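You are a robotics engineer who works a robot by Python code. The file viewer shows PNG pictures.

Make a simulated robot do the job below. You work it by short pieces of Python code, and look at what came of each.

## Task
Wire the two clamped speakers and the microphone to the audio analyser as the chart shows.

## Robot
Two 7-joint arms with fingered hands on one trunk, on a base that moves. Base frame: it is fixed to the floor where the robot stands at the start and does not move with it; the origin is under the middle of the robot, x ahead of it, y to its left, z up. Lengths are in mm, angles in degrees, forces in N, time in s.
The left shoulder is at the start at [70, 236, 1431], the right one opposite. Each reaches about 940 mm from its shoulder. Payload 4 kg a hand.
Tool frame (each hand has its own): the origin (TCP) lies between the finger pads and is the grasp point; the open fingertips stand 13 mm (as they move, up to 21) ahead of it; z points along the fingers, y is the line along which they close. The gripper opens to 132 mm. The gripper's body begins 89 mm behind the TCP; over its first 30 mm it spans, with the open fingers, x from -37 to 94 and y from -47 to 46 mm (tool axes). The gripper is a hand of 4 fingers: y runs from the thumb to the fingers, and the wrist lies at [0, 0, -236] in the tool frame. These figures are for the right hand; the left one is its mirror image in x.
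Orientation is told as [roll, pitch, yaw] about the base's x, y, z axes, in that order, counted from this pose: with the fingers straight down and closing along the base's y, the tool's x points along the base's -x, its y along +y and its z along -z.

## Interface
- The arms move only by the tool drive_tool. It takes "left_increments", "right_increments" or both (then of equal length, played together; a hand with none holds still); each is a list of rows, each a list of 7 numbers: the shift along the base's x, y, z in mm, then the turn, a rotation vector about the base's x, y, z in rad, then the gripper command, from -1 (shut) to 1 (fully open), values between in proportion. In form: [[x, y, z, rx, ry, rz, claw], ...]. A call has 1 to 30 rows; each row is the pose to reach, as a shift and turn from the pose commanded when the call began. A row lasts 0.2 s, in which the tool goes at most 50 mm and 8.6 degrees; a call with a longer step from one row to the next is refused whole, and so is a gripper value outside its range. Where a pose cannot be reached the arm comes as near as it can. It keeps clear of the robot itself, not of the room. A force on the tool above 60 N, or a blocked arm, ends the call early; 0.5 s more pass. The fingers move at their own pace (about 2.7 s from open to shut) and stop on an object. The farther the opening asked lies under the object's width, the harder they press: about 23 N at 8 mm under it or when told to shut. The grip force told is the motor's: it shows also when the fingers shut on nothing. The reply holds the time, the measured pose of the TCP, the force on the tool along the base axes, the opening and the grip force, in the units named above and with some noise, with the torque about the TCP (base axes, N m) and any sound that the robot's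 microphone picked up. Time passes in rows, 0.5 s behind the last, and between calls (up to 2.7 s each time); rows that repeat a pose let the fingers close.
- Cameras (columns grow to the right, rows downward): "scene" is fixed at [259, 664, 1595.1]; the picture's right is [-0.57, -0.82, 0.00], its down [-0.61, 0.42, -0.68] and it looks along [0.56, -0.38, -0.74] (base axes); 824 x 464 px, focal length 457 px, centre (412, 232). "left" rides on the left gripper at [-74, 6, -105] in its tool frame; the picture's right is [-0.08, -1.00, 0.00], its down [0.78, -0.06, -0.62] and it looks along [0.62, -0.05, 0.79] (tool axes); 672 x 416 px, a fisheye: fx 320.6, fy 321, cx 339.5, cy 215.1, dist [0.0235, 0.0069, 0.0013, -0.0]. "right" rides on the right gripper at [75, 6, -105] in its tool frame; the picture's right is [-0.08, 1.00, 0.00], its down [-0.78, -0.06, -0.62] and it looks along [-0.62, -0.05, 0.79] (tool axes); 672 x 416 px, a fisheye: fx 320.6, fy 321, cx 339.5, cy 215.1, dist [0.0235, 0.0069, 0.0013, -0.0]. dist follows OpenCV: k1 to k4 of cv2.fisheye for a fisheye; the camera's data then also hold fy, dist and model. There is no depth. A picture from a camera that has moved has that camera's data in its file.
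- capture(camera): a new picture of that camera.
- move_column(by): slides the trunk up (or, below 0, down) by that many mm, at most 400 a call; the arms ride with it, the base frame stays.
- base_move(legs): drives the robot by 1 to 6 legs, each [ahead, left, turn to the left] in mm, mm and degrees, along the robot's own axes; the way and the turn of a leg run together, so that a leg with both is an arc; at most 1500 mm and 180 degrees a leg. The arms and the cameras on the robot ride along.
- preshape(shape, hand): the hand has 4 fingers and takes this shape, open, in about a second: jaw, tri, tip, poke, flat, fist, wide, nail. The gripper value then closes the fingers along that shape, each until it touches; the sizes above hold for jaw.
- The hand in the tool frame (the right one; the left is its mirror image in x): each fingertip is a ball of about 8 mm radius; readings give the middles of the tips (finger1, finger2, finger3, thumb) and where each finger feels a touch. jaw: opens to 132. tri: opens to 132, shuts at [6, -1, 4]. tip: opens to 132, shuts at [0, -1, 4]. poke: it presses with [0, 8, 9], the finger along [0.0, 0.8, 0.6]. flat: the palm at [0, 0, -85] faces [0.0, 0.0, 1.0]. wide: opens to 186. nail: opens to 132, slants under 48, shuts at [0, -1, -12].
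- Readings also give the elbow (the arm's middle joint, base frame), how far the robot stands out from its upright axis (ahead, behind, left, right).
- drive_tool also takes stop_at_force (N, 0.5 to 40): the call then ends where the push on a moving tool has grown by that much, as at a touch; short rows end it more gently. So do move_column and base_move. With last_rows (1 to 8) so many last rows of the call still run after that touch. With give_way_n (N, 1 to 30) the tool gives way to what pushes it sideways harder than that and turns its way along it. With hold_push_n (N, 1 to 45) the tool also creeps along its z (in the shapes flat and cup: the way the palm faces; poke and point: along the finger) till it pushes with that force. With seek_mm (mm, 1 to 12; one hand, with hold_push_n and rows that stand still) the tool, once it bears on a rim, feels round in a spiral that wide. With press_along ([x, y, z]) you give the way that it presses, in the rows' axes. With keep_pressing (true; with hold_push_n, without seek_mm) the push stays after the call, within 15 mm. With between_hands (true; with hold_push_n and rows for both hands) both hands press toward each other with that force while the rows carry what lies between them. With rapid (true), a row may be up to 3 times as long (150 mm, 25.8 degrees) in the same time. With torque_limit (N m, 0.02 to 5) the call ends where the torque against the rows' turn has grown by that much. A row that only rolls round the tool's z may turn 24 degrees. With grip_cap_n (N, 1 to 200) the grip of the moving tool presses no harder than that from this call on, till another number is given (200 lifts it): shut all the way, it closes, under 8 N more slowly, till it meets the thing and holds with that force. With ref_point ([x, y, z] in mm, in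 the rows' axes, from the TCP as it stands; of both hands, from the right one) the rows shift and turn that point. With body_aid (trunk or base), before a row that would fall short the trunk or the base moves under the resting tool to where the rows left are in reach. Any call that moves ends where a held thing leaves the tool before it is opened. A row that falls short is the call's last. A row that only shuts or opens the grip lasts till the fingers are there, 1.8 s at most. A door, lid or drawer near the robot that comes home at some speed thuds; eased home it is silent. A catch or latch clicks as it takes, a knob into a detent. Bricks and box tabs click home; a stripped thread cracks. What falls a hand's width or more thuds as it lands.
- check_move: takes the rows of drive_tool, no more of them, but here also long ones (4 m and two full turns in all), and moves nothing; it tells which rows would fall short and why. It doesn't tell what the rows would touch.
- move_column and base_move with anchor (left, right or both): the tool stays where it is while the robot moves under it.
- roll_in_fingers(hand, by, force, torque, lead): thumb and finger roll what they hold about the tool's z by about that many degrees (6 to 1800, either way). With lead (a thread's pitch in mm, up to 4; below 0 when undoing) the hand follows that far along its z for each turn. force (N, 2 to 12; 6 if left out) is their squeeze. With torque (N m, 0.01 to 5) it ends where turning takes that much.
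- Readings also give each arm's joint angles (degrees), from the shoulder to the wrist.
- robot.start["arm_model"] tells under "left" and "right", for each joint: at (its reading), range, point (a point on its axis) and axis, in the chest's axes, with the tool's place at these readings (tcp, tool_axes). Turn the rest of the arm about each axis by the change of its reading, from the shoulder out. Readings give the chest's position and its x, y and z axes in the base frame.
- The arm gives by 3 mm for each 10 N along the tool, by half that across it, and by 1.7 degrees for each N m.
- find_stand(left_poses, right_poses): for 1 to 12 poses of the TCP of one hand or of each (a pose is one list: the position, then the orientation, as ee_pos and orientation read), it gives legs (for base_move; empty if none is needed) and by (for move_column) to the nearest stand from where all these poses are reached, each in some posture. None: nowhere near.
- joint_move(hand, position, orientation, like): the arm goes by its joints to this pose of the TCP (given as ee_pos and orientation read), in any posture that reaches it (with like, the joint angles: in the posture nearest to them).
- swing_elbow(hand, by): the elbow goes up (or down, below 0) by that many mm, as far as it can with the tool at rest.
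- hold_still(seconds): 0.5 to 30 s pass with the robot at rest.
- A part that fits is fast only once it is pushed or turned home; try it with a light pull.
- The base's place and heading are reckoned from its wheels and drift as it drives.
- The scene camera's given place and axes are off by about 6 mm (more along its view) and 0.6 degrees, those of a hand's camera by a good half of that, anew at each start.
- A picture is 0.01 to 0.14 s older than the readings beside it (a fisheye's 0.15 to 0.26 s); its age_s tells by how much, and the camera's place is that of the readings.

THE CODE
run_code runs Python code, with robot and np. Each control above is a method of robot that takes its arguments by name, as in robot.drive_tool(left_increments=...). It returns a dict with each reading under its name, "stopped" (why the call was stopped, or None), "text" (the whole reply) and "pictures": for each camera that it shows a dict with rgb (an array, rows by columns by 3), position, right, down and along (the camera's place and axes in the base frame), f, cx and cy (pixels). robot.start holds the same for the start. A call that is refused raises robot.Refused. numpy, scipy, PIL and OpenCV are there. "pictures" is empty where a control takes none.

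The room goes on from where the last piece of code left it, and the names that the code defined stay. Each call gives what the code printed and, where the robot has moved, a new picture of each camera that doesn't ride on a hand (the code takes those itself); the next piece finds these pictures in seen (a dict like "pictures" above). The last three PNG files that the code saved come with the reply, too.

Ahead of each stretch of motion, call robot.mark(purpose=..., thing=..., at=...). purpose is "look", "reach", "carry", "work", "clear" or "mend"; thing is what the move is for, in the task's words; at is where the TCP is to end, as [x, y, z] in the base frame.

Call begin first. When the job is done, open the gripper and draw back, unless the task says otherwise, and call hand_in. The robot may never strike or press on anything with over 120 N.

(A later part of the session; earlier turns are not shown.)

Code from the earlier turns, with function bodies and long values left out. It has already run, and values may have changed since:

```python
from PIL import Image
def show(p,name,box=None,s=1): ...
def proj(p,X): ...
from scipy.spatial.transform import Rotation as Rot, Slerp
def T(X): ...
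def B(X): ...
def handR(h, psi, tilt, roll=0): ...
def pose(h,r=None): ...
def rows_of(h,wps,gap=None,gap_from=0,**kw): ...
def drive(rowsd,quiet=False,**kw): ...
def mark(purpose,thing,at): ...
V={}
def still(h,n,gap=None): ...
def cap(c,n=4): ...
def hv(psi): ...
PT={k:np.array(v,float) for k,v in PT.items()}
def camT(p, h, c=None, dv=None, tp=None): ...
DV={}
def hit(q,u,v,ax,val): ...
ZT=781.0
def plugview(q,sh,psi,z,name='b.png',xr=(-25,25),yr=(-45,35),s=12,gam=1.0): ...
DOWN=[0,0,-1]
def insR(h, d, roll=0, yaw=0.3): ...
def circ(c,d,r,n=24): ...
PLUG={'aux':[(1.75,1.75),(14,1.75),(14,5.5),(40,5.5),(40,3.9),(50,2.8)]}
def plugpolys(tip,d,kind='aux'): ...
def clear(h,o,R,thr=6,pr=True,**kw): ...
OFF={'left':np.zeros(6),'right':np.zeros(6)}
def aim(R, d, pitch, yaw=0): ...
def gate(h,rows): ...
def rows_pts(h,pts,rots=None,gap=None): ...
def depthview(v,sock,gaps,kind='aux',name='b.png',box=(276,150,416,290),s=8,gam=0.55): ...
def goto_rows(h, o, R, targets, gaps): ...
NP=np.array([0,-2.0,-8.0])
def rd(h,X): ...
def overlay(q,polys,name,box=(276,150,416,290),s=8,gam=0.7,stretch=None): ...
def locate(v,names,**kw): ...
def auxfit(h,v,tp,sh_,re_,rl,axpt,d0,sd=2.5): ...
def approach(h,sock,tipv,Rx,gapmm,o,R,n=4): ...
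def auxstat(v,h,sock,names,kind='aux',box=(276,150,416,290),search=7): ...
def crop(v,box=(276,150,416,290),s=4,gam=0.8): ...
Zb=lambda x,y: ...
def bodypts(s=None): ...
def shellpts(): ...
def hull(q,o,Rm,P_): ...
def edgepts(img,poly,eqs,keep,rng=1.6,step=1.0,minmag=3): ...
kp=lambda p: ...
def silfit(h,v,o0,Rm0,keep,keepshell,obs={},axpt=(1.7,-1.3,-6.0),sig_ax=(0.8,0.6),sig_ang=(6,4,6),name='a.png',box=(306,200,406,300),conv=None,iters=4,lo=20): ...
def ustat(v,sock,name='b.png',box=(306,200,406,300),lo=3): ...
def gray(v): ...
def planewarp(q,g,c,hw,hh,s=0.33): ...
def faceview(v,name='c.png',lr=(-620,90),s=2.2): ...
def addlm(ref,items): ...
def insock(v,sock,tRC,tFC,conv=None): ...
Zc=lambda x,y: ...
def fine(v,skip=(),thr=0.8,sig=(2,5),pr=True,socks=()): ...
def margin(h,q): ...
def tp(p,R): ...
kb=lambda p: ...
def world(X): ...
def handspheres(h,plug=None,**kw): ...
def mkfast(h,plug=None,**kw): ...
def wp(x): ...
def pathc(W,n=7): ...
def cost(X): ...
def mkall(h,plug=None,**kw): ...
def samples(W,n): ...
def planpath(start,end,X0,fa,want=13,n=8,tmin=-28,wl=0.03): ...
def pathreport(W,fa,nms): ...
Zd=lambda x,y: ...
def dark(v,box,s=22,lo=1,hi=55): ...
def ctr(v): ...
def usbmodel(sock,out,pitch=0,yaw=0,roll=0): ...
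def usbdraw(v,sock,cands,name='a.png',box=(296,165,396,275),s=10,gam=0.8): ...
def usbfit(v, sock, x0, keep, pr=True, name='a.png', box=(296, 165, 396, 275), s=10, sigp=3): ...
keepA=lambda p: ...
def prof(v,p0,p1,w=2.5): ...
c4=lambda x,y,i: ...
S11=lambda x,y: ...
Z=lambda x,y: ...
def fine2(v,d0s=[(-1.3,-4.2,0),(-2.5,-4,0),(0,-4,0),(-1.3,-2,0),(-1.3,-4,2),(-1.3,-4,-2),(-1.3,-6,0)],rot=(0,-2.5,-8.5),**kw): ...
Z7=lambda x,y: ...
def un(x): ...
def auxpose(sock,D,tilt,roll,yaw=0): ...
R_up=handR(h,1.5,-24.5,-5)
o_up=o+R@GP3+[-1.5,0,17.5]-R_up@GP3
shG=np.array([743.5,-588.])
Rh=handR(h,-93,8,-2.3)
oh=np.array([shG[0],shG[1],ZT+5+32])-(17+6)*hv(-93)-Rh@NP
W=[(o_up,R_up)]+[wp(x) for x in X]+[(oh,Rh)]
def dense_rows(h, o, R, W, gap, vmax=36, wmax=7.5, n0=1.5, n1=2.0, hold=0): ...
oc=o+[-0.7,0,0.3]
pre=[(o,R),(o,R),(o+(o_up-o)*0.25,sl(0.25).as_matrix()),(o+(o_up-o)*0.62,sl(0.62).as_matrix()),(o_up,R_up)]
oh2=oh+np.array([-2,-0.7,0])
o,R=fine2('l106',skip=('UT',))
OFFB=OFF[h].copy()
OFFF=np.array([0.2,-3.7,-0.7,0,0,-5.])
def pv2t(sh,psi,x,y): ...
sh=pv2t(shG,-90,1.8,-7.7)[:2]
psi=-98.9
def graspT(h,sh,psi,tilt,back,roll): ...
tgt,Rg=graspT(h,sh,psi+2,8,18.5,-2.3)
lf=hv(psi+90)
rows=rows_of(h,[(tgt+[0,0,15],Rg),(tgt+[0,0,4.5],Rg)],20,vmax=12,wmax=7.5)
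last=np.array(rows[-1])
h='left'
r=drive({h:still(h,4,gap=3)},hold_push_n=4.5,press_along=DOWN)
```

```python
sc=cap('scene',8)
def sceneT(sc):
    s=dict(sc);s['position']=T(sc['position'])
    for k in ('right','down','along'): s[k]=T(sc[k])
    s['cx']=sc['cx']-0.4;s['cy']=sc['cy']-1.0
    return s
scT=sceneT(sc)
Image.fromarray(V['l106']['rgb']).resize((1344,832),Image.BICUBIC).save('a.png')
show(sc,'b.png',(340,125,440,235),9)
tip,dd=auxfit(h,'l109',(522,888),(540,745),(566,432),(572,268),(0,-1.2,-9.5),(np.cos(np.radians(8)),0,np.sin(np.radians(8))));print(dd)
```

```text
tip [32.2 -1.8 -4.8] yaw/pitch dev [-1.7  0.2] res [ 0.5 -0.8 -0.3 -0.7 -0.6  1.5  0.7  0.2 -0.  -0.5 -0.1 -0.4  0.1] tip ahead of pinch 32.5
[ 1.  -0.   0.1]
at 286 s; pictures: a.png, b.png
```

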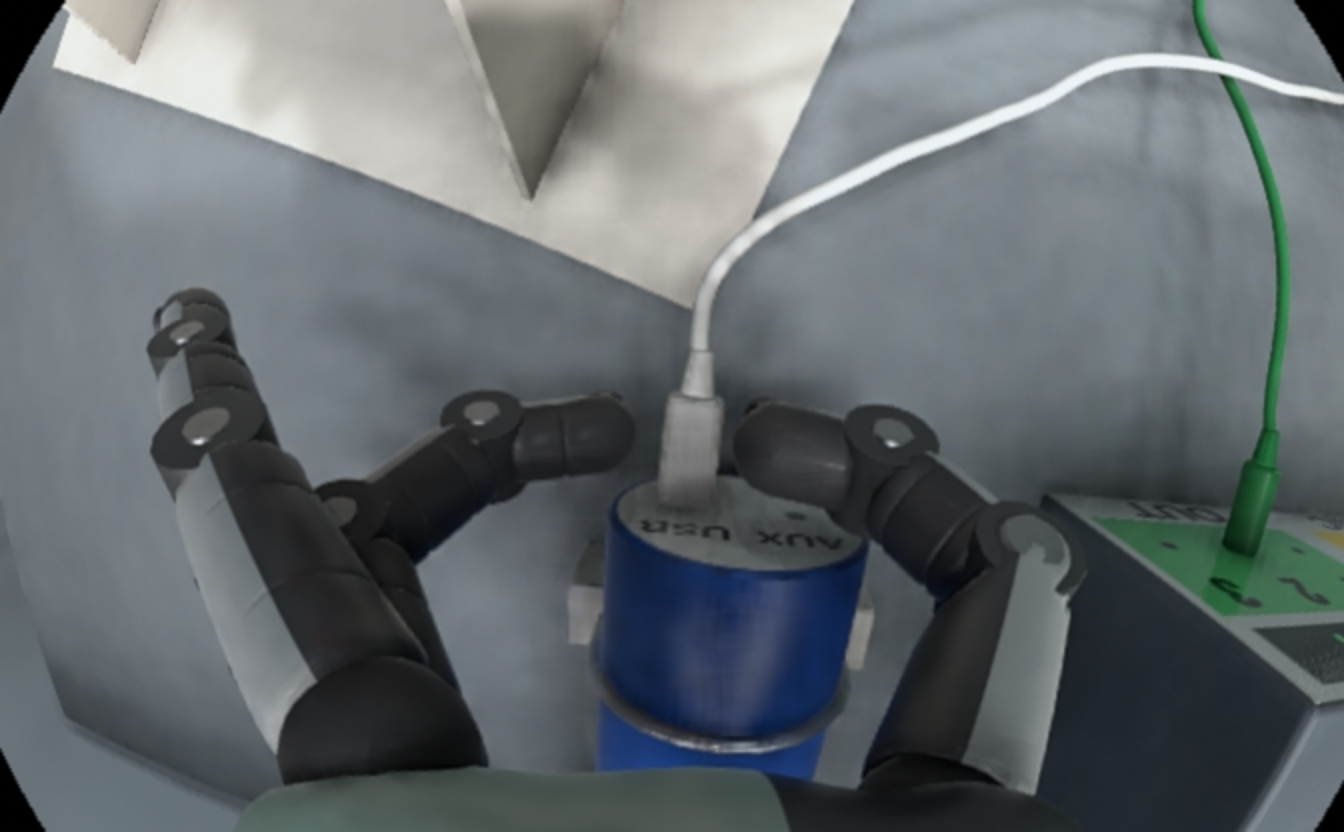

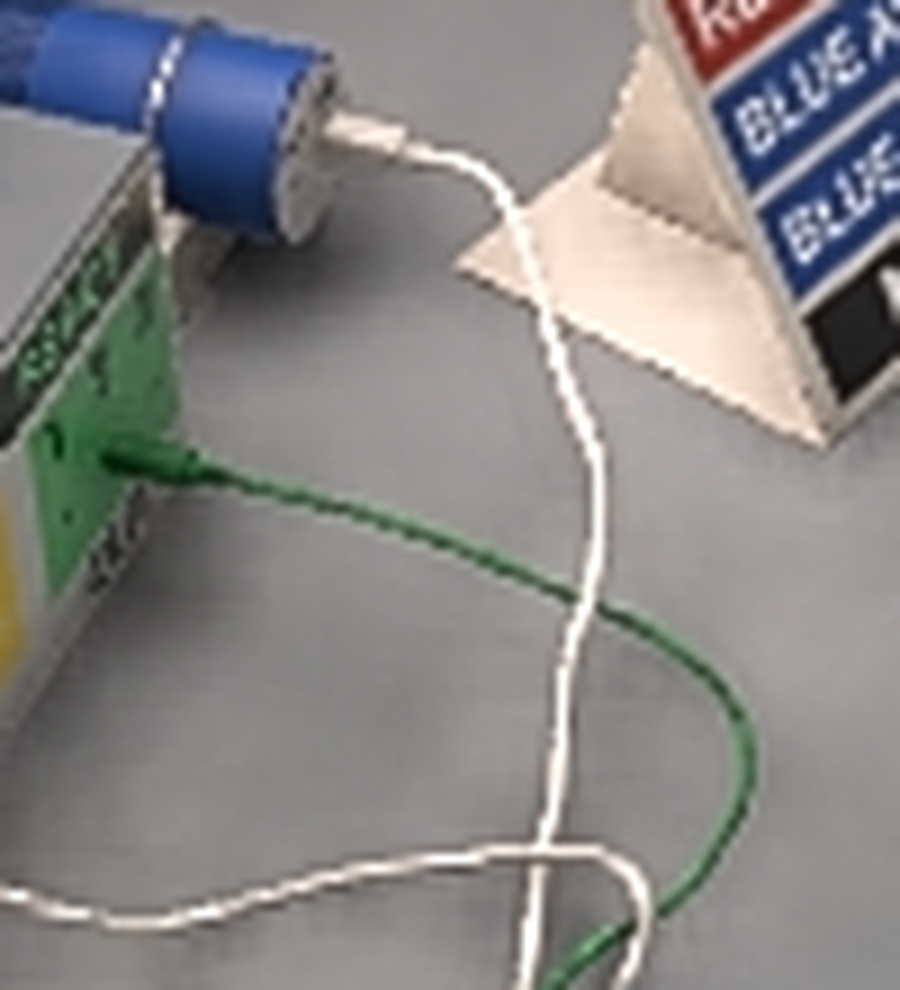

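```python
def densify(P,n=30):
    P=np.array(P,float);return np.vstack([a+(b-a)*np.linspace(0,1,n,endpoint=False)[:,None] for a,b in zip(P[:-1],P[1:])]+[P[-1:]])
def trace(q,hp,sp,zr=(783,850)):
    S=densify(sp);outp=[]
    for u in hp:
        zs=np.arange(*zr,0.5);X=np.array([hit(q,u[0],u[1],2,z) for z in zs]);d=np.linalg.norm(proj(scT,X)[:,None]-S[None],axis=2).min(1);k=d.argmin();outp.append(X[k]);print(np.round(X[k]),round(d[k],2),end=' | ')
    print();return np.array(outp)
S9=lambda P:[(340+(x+.5)/9-.5,125+(y+.5)/9-.5) for x,y in P]
H2=lambda P:[((x+.5)/2-.5,(y+.5)/2-.5) for x,y in P]
q=camT(V['l106'],'left',dv=DV['l106'])
Wc=trace(q,H2([(702,350),(706,295),(730,255),(770,218),(850,180),(950,135),(1040,100),(1100,68),(1160,60),(1230,70),(1300,90)]),S9([(330,122),(420,150),(470,165),(505,195),(525,255),(550,335),(575,405),(598,465),(597,550),(583,620),(565,680),(555,780),(540,870),(525,985)]))
Gc=trace(q,H2([(1272,430),(1282,300),(1275,200),(1240,105),(1205,45),(1200,5)]),S9([(110,455),(230,478),(350,510),(470,555),(590,603),(680,655),(740,715),(752,780),(715,870),(650,925)]))
CORDS={'white':densify(Wc,6),'green2':densify(Gc,6)}
_w1=world
def world(X):
    d=_w1(X)
    for k,C in CORDS.items(): d['cord '+k]=np.linalg.norm(X[:,None]-C[None],axis=2).min(1)-2
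    return d
AX=np.array([0,-1.2,-9.4])
for roll in (8,11,14):
    for D in (18.8,32.5+3,32.5+10):
        o,R=auxpose('out3',D,8,roll);print(roll,D,clear(h,o,R,thr=9,gap=7,pr=False))
```

```text
[1008. -582.  823.] 0.04 | [ 996. -582.  820.] 0.03 | [ 987. -578.  818.] 0.07 | [ 977. -569.  808.] 0.04 | [ 965. -551.  807.] 0.03 | [ 949. -526.  804.] 0.04 | [ 935. -503.  808.] 0.06 | [ 920. -482.  804.] 0.2 | [ 914. -466.  810.] 0.03 | [ 904. -433.  804.] 0.08 | [ 899. -397.  802.] 0.03 | 
[1009. -419.  824.] 0.13 | [ 972. -422.  821.] 0.11 | [ 944. -423.  815.] 0.19 | [ 914. -428.  803.] 0.21 | [ 893. -433.  792.] 0.09 | [ 875. -429.  786.] 0.1 | 
8 18.8 [(-2.2, 'thumb', 'plug out2'), (7.8, 'spCdist', 'table'), (7.9, 'thumb', 'cord green2'), (8.7, 'spNdist', 'blue')]
8 35.5 [(-0.2, 'thumb', 'plug out2'), (1.5, 'thumb', 'cord green2'), (7.8, 'spCdist', 'table')]
8 42.5 [(-0.2, 'thumb', 'plug out2'), (2.1, 'thumb', 'cord green2'), (7.8, 'spCdist', 'table')]
11 18.8 [(-0.7, 'thumb', 'plug out2'), (3.9, 'spCdist', 'table')]
11 35.5 [(1.3, 'thumb', 'plug out2'), (3.0, 'thumb', 'cord green2'), (3.9, 'spCdist', 'table')]
11 42.5 [(1.3, 'thumb', 'plug out2'), (3.7, 'thumb', 'cord green2'), (3.9, 'spCdist', 'table')]
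14 18.8 [(-0.0, 'spCdist', 'table'), (0.9, 'thumb', 'plug out2'), (6.2, 'spNdist', 'table')]
14 35.5 [(-0.0, 'spCdist', 'table'), (2.9, 'thumb', 'plug out2'), (4.6, 'thumb', 'cord green2'), (6.2, 'spNdist', 'table')]
14 42.5 [(-0.0, 'spCdist', 'table'), (2.9, 'thumb', 'plug out2'), (5.1, 'thumb', 'cord green2'), (6.2, 'spNdist', 'table')]
at 286 s; pictures: none, as the robot has not moved
```

```python
h='left'
o,R=pose(h);o=o+OFFF[:3]+[-1,0,-1.2]
plug=[(tip-s*dd,r_) for s,r_ in ((2,2),(8,2),(17,5.7),(26,5.7),(36,5.7),(45,4))]
fa,nms=mkall(h,plug=plug,gap=7,sq=1)
Rf=insR(h,dd,13,0.3);of=PT['out3']-[12,0,0]-Rf@tip;print(of,Rot.from_matrix(Rf@handR('left',0,0,0).T).as_euler('xyz',degrees=True))
W=[(o+[0,1,20],R),wp((757,-545,822,-94,8,-2)),wp((800,-490,840,-80,8,-2)),wp((878,-445,846,-46,8,-1)),wp((962,-443,843,-10,8,3)),(of+[-4,1.5,13],insR(h,dd,10,-1)),(of,Rf)]
pre=[(o+[0,0,4],R),(o+[0,0.3,11],R)]
tg=pre+dense_rows(h,pre[-1][0],R,W,3,vmax=34,n0=1.5,n1=3,hold=3);print(len(tg))
D=fa(np.array([p for p,_ in tg]),np.array([x for _,x in tg]));print({k:(round(float(d[2:].min())),int(d[2:].min(1).argmin()),str(nms[d[2:].min(0).argmin()])) for k,d in D.items() if d[2:].min()<25})
rows=goto_rows(h,o,R,tg,[3]*len(tg));gate(h,rows)
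mark('carry','green cable, plug for OUT 3',of-OFFB[:3])
r=drive({h:rows});print(r.get('left_touch'))
OFF[h]=OFFB.copy()
V['l110']=cap(h,12);o,R=fine2('l110',skip=())
Image.fromarray(crop('l110',(276,150,416,290),8,0.7)).save('a.png');Image.fromarray(V['l110']['rgb']).resize((1344,832),Image.BICUBIC).save('b.png')
```

```text
[1001.1 -448.5  815.4] [13.1 -7.6 -3.2]
23
{'table': (1, 17, 'spCdist'), 'ana': (18, 17, 'plug'), 'blue': (20, 17, 'spNdist'), 'chart': (15, 11, 'spNdist'), 'plug out2': (2, 17, 'thumb'), 'cord white': (6, 15, 'spCdist'), 'cord green2': (5, 17, 'thumb')}
left t 290.5 pos [1001.6 -446.   816.2] F [-0.3  0.6 -0.7] M [-3. -2.  0.] gap 5.1 grip 4.9 q [  79.   35. -115.   94.  -74.  -17.   98.] elb [1005. -275. 1265.]
  | left_touch: [-, [-0.1, 4.0, -9.2], -, [0.3, -6.9, -8.5]]
  | left joints allow a turn about the tool's z of: [280.0, -70.0]
[None, [-0.1, 4.0, -9.2], None, [0.3, -6.9, -8.5]]
l110 dv [-1.5 -4.6 -0.4  0.9 -3.4 -6.2] {'u1n': 0.2, 'u2n': 0.0, 'u2s': 0.3, 'm2s': 0.2, 'SER': 0.7, 'u3n': 0.1, 'btxtU': 0.1, 'o3n': 0.2, 'o3s': 1.3, 'o2n': 0.1, 'disp': 0.4}
l110 true [ 999.  -449.1  815.1] [13.4 -7.9 -3.6]
at 291 s; pictures: scene, a.png, b.png
```

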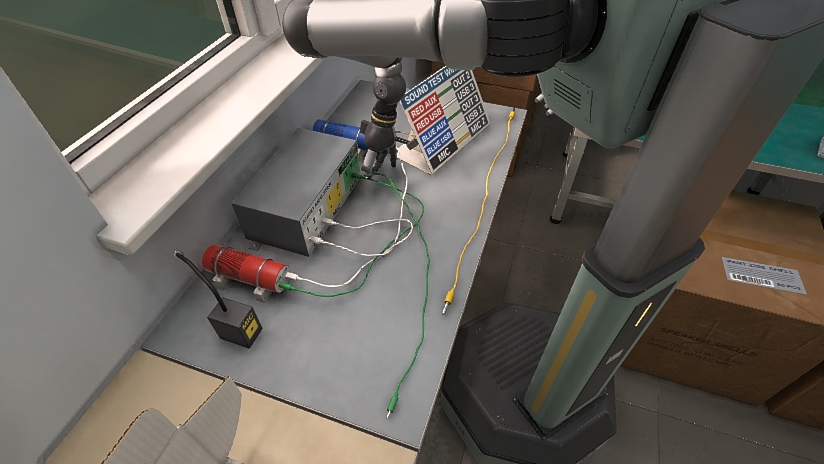

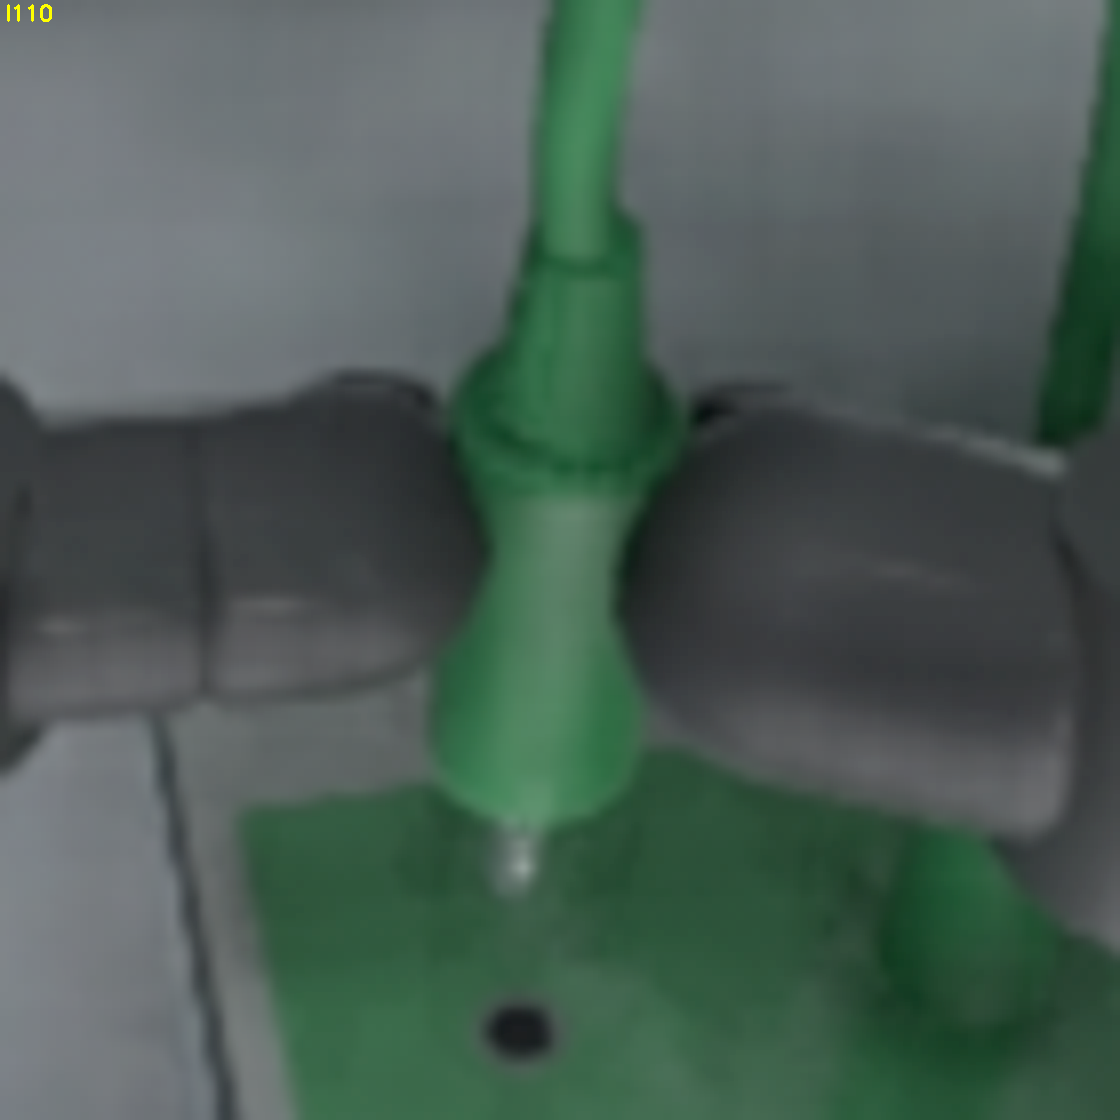

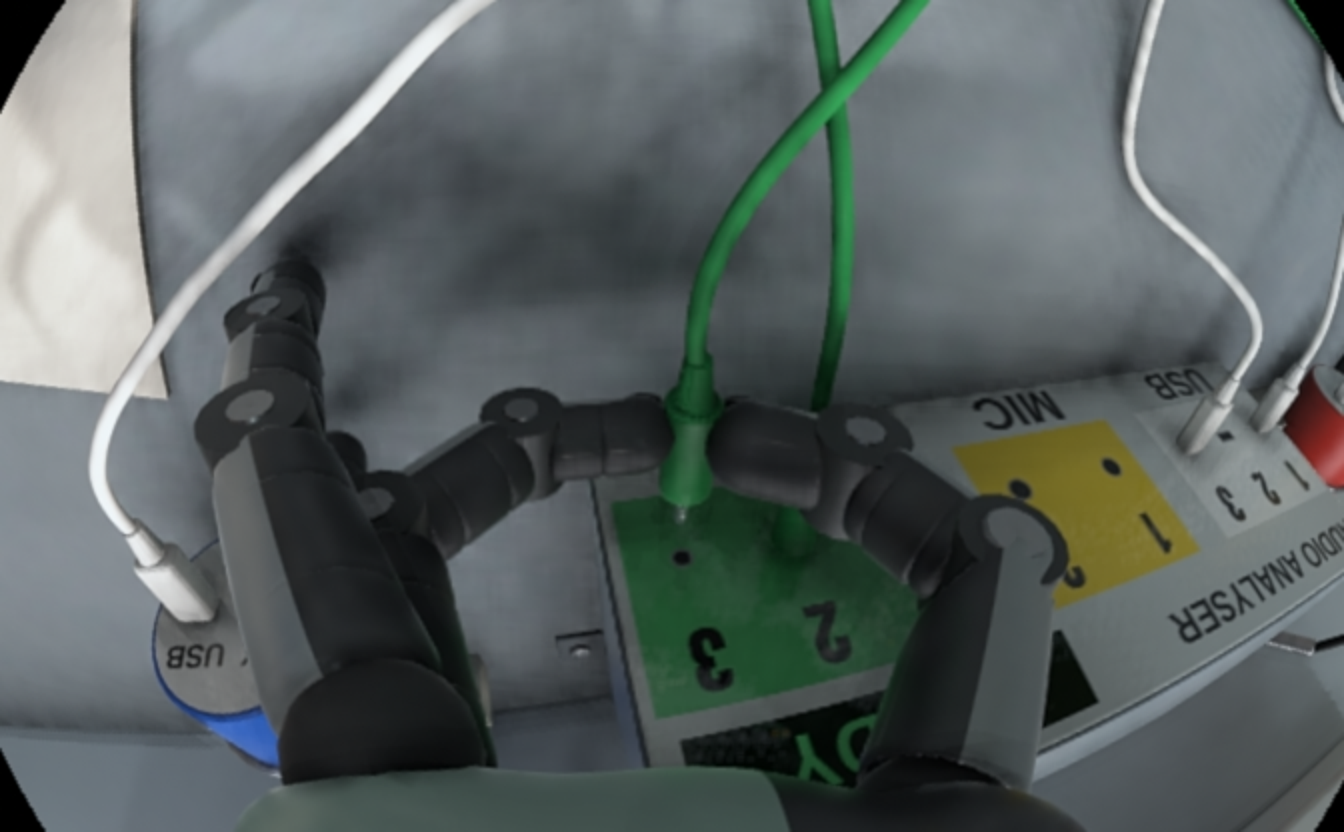

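```python
h='left';d0=(np.cos(np.radians(8)),0,np.sin(np.radians(8)))
tip,dd=auxfit(h,'l110',(516,868),(539,722),(569,412),(582,246),(0,-1.5,-8.2),d0)
o,R=fine('l110',thr=0.7,socks=('out3',),skip=('o3s','SER'))
print('socket-tip',PT['out3']-(o+R@tip),'axis',R@dd*100)
overlay(camT(V['l110'],h,dv=DV['l110']),plugpolys(o+R@tip,R@dd,'aux')+[(circ(PT['out3'],np.array([1.,0,0]),2),(255,0,0))],'b.png',gam=0.6)
print(PLUG)
```

```text
tip [31.8 -1.4 -3.5] yaw/pitch dev [-0.8  0.3] res [ 0.7 -0.9 -0.  -0.9 -0.8  1.8  0.5  0.4  0.  -0.7 -0.1 -0.2  0.1] tip ahead of pinch 32.1
dv [-1.6 -4.1 -0.6 -0.  -0.1 -6.9] {'out3': 0.0}
l110 dv [-1.6 -4.6 -0.2  1.   1.7 -6.1] {'out3': 1.0, 'u1n': 0.2, 'u2n': 0.1, 'u2s': 0.4, 'm2s': 0.1, 'u3n': 0.2, 'btxtU': 0.1, 'o3n': 0.1, 'o2n': 0.1, 'disp': 0.3}
socket-tip [14.4  0.9  1.4] axis [100.   -1.6  -0.4]
{'aux': [(1.75, 1.75), (14, 1.75), (14, 5.7), (39.2, 5.7), (39.2, 3.9), (49.2, 2.8)]}
at 291 s; pictures: b.png
```

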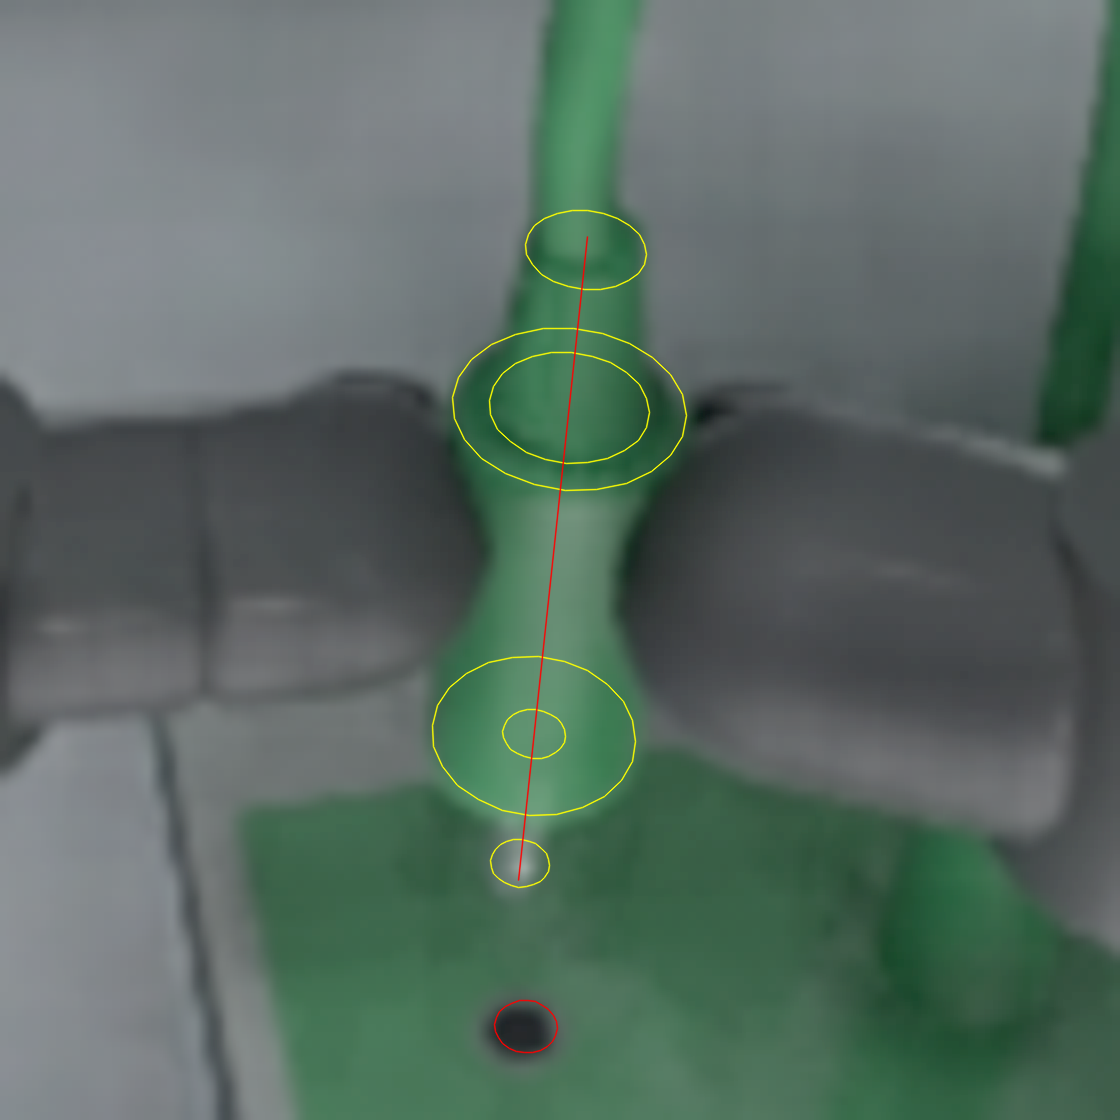

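```python
h='left';o,R=locate('l110',['out3'],sig=(2,5));print(PT['out3']-(o+R@tip))
mark('work','green plug into OUT 3',rd(h,o+[28,0,1]))
r=approach(h,'out3',tip,aim(R,dd,0),3,o,R);print(r.get('left_touch'))
o,R=auxstat('l111',h,'out3',['out3'])
```

```text
dv [-1.6 -4.1 -0.6 -0.  -0.1 -6.9] {'out3': 0.0}
[14.4  0.4  1.8]
left t 292.0 pos [1013.8 -444.   816.3] F [-0.4 -0.1 -0.1] M [1. 1. 4.] gap 5.1 grip 4.7 q [  79.   36. -114.   92.  -74.  -17.   97.] elb [1003. -274. 1269.]
  | left_touch: [-, [-0.2, 4.6, -8.8], -, [0.7, -7.7, -8.5]]
  | left joints allow a turn about the tool's z of: [280.0, -80.0]
[None, [-0.2, 4.6, -8.8], None, [0.7, -7.7, -8.5]]
dv [-1.1 -4.4  0.1 -0.  -0.2 -7. ] {'out3': 0.0}
socket-tip [ 2.8 -0.3 -0. ] axis [100.   -0.3   0.1]
at 292 s; pictures: scene, b.png
```

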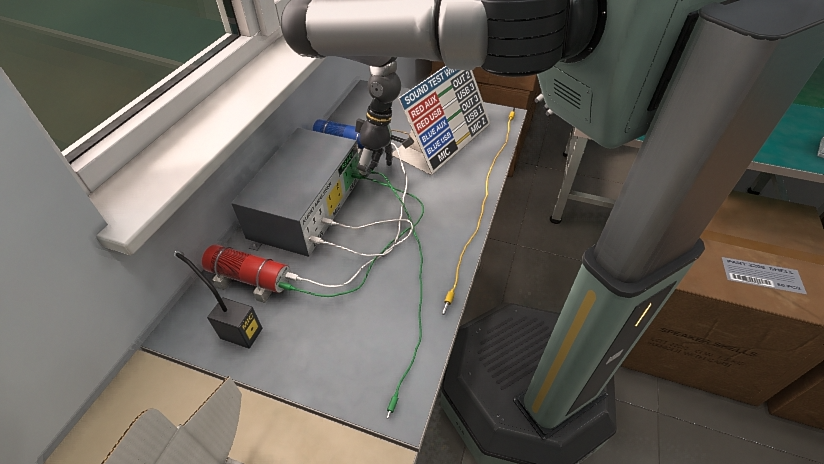

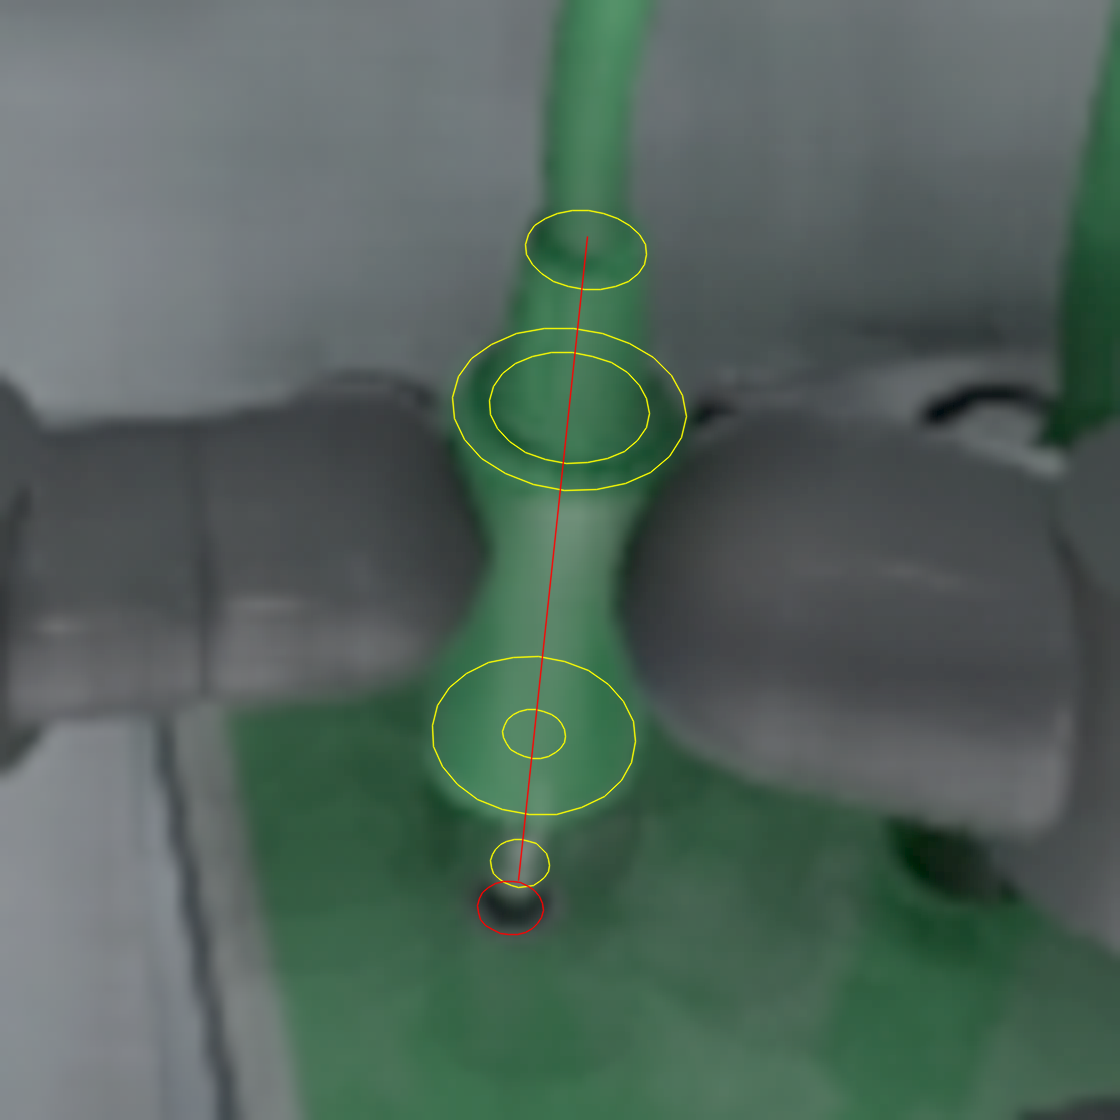

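```python
h='left';p0=pose(h)[0]
rows=rows_pts(h,[(1.3*k,-0.3*min(1,k/2),0) for k in range(1,12)]);gate(h,rows)
r=drive({h:rows},stop_at_force=3);print(r.get('left_touch'),pose(h)[0]-p0)
V['l112']=cap(h,12);o,R=fine2('l112',skip=('o3s','SER'));print('socket-tip',PT['out3']-(o+R@tip))
overlay(camT(V['l112'],h,dv=DV['l112']),plugpolys(o+R@tip,R@dd,'aux')+[(circ(PT['out3'],np.array([1.,0,0]),2),(255,0,0))],'b.png',gam=0.6)
```

```text
STOPPED stopped in row 8 (left hand): the force on the tool changed by as much as was asked; the commanded pose now lies on the row's line, as far along as the tool got
left t 294.1 pos [1019.2 -446.2  816.9] F [-0.7  1.   0. ] M [-4.  2.  2.] gap 4.9 grip 6.3 q [  79.   36. -114.   91.  -73.  -16.   96.] elb [1003. -274. 1269.]
  | left_touch: [-, [0.9, 4.4, -8.2], -, [1.7, -7.0, -7.2]]
  | left joints allow a turn about the tool's z of: [280.0, -80.0]
  | stopped in row 8 (left hand): the force on the tool changed by as much as was asked; the commanded pose now lies on the row's line, as far along as the tool got
[None, [0.9, 4.4, -8.2], None, [1.7, -7.0, -7.2]] [ 5.5 -2.2  0.6]
l112 dv [-1.  -5.7  1.2 -0.8 -5.8 -6.3] {'u1n': 0.1, 'u2n': 0.2, 'u2s': 0.2, 'm2n': 0.8, 'm2s': 0.2, 'u3n': 0.1, 'btxtU': 0.1, 'o3n': 0.7, 'o2n': 0.2, 'disp': 1.0}
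l112 true [1016.8 -449.4  817.7] [13.2 -8.2 -2.9]
socket-tip [-3.4  0.8 -1.2]
at 294 s; pictures: scene, b.png
```

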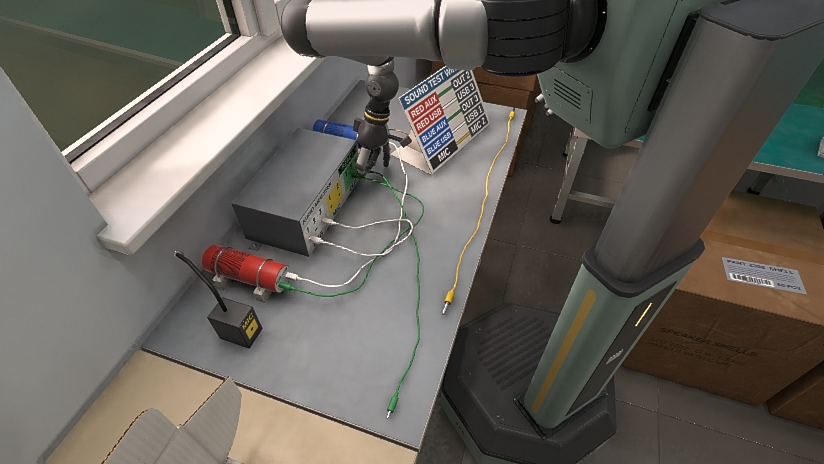

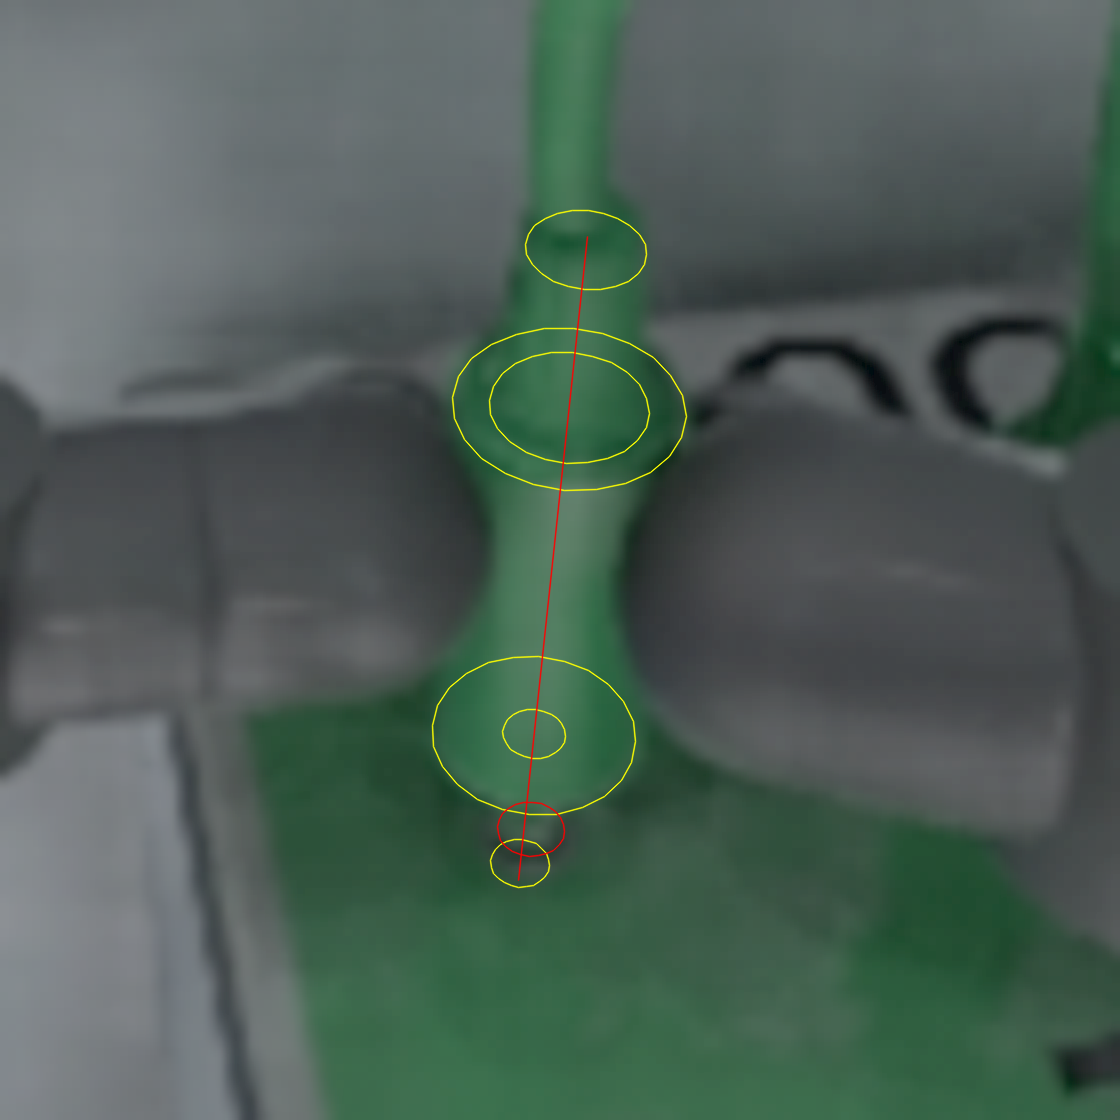

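```python
def lum(v,box,s=22,lo=1,hi=99):
    im=Image.fromarray(V[v]['rgb']).crop(box);im=np.array(im.resize((im.width*s,im.height*s),Image.BICUBIC)).astype(float)
    a,b_=np.percentile(im,(lo,hi));return np.ascontiguousarray(np.clip((im-a)/(b_-a)*255,0,255).astype(np.uint8))
bx=(324,232,360,276)
Image.fromarray(np.hstack([lum(v,bx,16) for v in ('l110','l111','l112')])).save('a.png')
Image.fromarray(np.hstack([crop(v,(306,160,386,280),7,0.6) for v in ('l111','l112')])).save('b.png')
Image.fromarray(np.hstack([crop(v,(306,160,386,280),5,0.6) for v in ('l48','l49','l50')])).save('c.png')
```

```text
at 294 s; pictures: a.png, b.png, c.png
```

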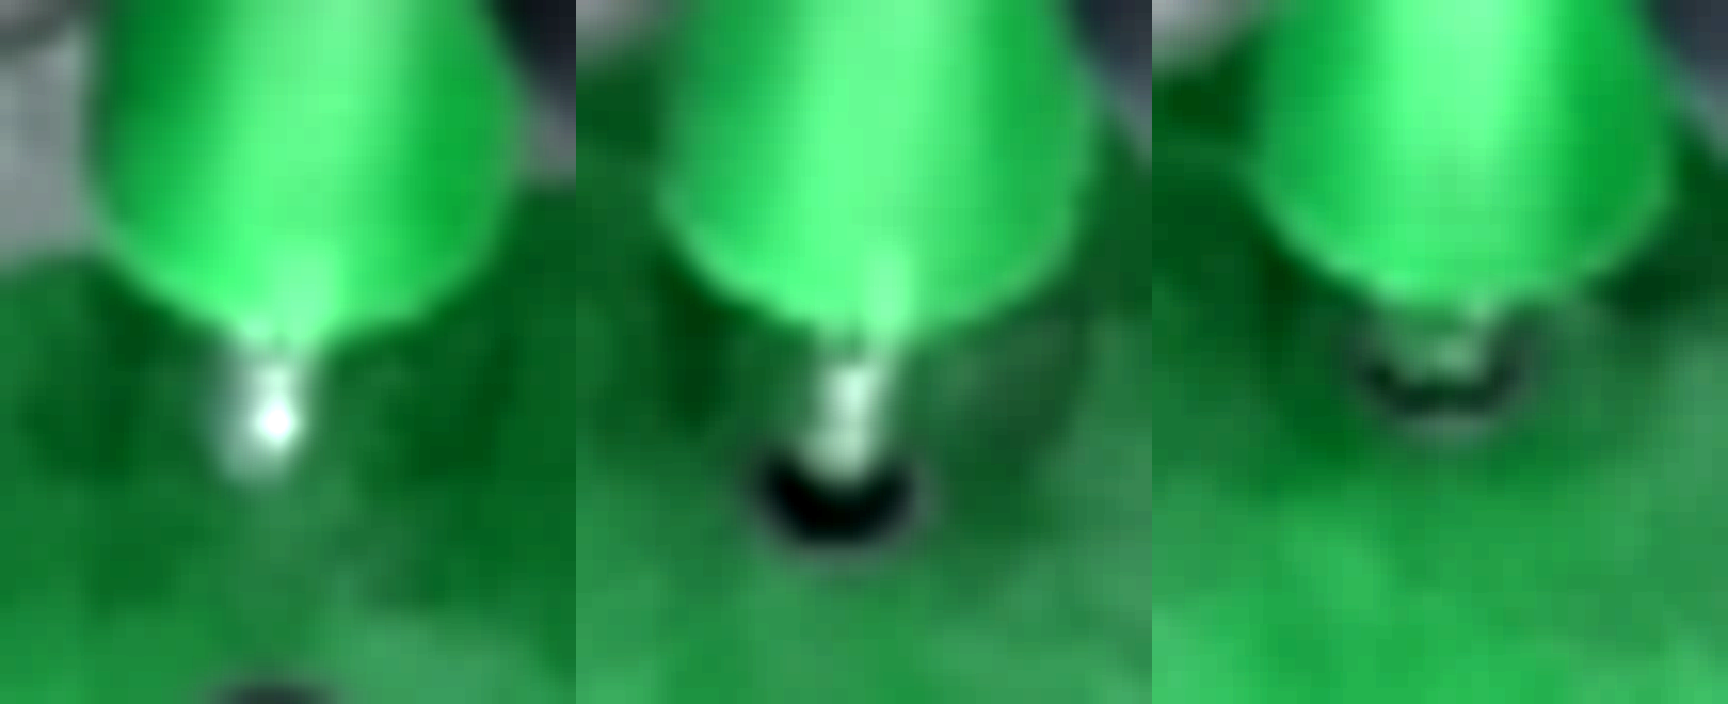

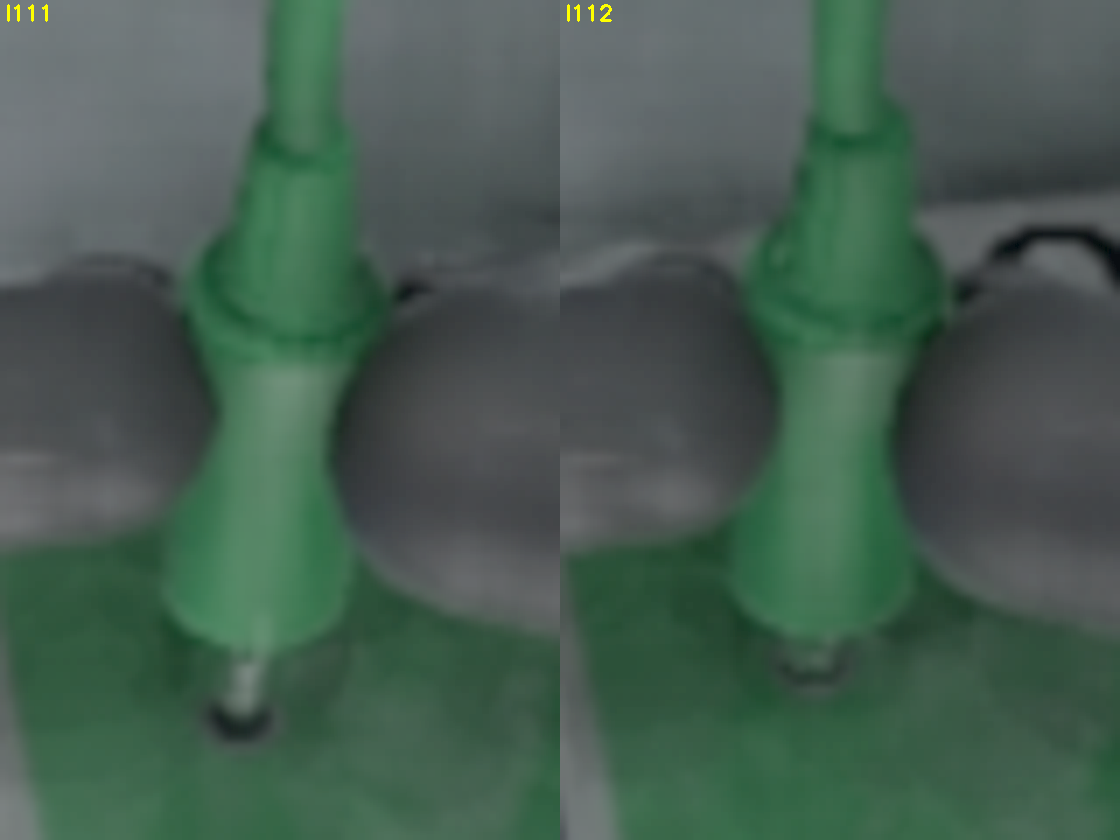

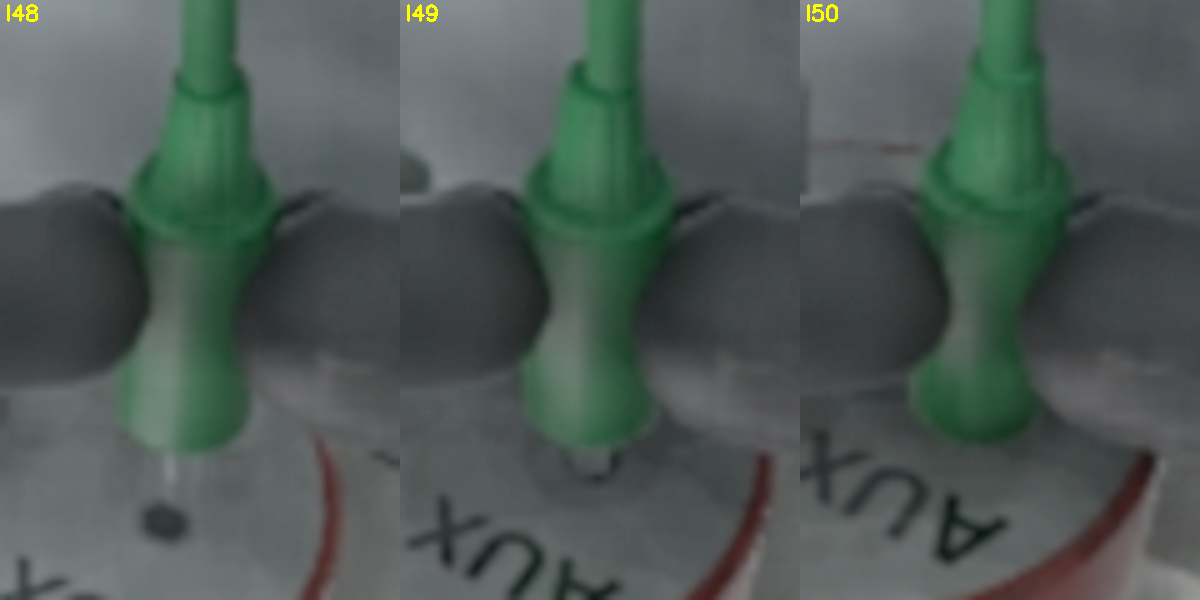

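```python
h='left';p0=pose(h)[0]
r=drive({h:rows_pts(h,[(0,0.2,0),(0,0.4,-0.1),(0.2,0.6,-0.2),(0.5,0.6,-0.2)],gap=0)},grip_cap_n=20);print(r.get('left_touch'))
if r['left_finger_force']>9 and r['left_finger_gap']>2 and not r.get('stopped'):
    rows=rows_pts(h,[(1.6*k,0.03*k,0.03*k) for k in range(1,14)]+[(20.8,0.4,0.4)]*2,gap=0);gate(h,rows)
    r=drive({h:rows},stop_at_force=14);print(r.get('left_touch'),pose(h)[0]-p0)
V['l113']=cap(h,12);o,R=fine2('l113',skip=('o3s','SER'))
depthview('l113','out3',[0.3])
```

```text
left t 295.1 pos [1019.6 -444.9  816.1] F [-2.9  1.6  0.9] M [-1. -2.  6.] gap 3.5 grip 19.7 q [  79.   36. -114.   91.  -73.  -16.   96.] elb [1003. -274. 1269.]
  | left_touch: [-, [2.7, 4.0, -4.2], -, [4.6, -6.5, -6.9]]
  | left joints allow a turn about the tool's z of: [280.0, -80.0]
[None, [2.7, 4.0, -4.2], None, [4.6, -6.5, -6.9]]
STOPPED stopped in row 11 (left hand): the force on the tool changed by as much as was asked; the commanded pose now lies on the row's line, as far along as the tool got
left t 297.7 pos [1030.1 -444.4  817.2] F [ 0.3 -0.5  2.3] M [-2.  0.  3.] gap 3.2 grip 19.6 q [  79.   36. -114.   89.  -73.  -16.   94.] elb [1008. -273. 1268.]
  | left_touch: [-, [1.5, 4.4, -5.9], -, [2.2, -6.7, -7.7]]
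  | left joints allow a turn about the tool's z of: [270.0, -80.0]
  | stopped in row 11 (left hand): the force on the tool changed by as much as was asked; the commanded pose now lies on the row's line, as far along as the tool got
[None, [1.5, 4.4, -5.9], None, [2.2, -6.7, -7.7]] [10.9  1.8  0.3]
l113 dv [-1.5 -5.4 -0.2 -0.7 -0.7 -6.4] {'u2n': 0.3, 'u2s': 0.4, 'm2n': 0.6, 'm2s': 0.2, 'UT': 1.1, 'u3n': 0.0, 'btxtA': 0.6, 'btxtU': 0.1, 'o3n': 1.0, 'o2n': 0.8, 'disp': 0.4}
l113 true [1027.1 -448.4  817.3] [13.2 -7.6 -2.9]
at 298 s; pictures: scene, b.png
```

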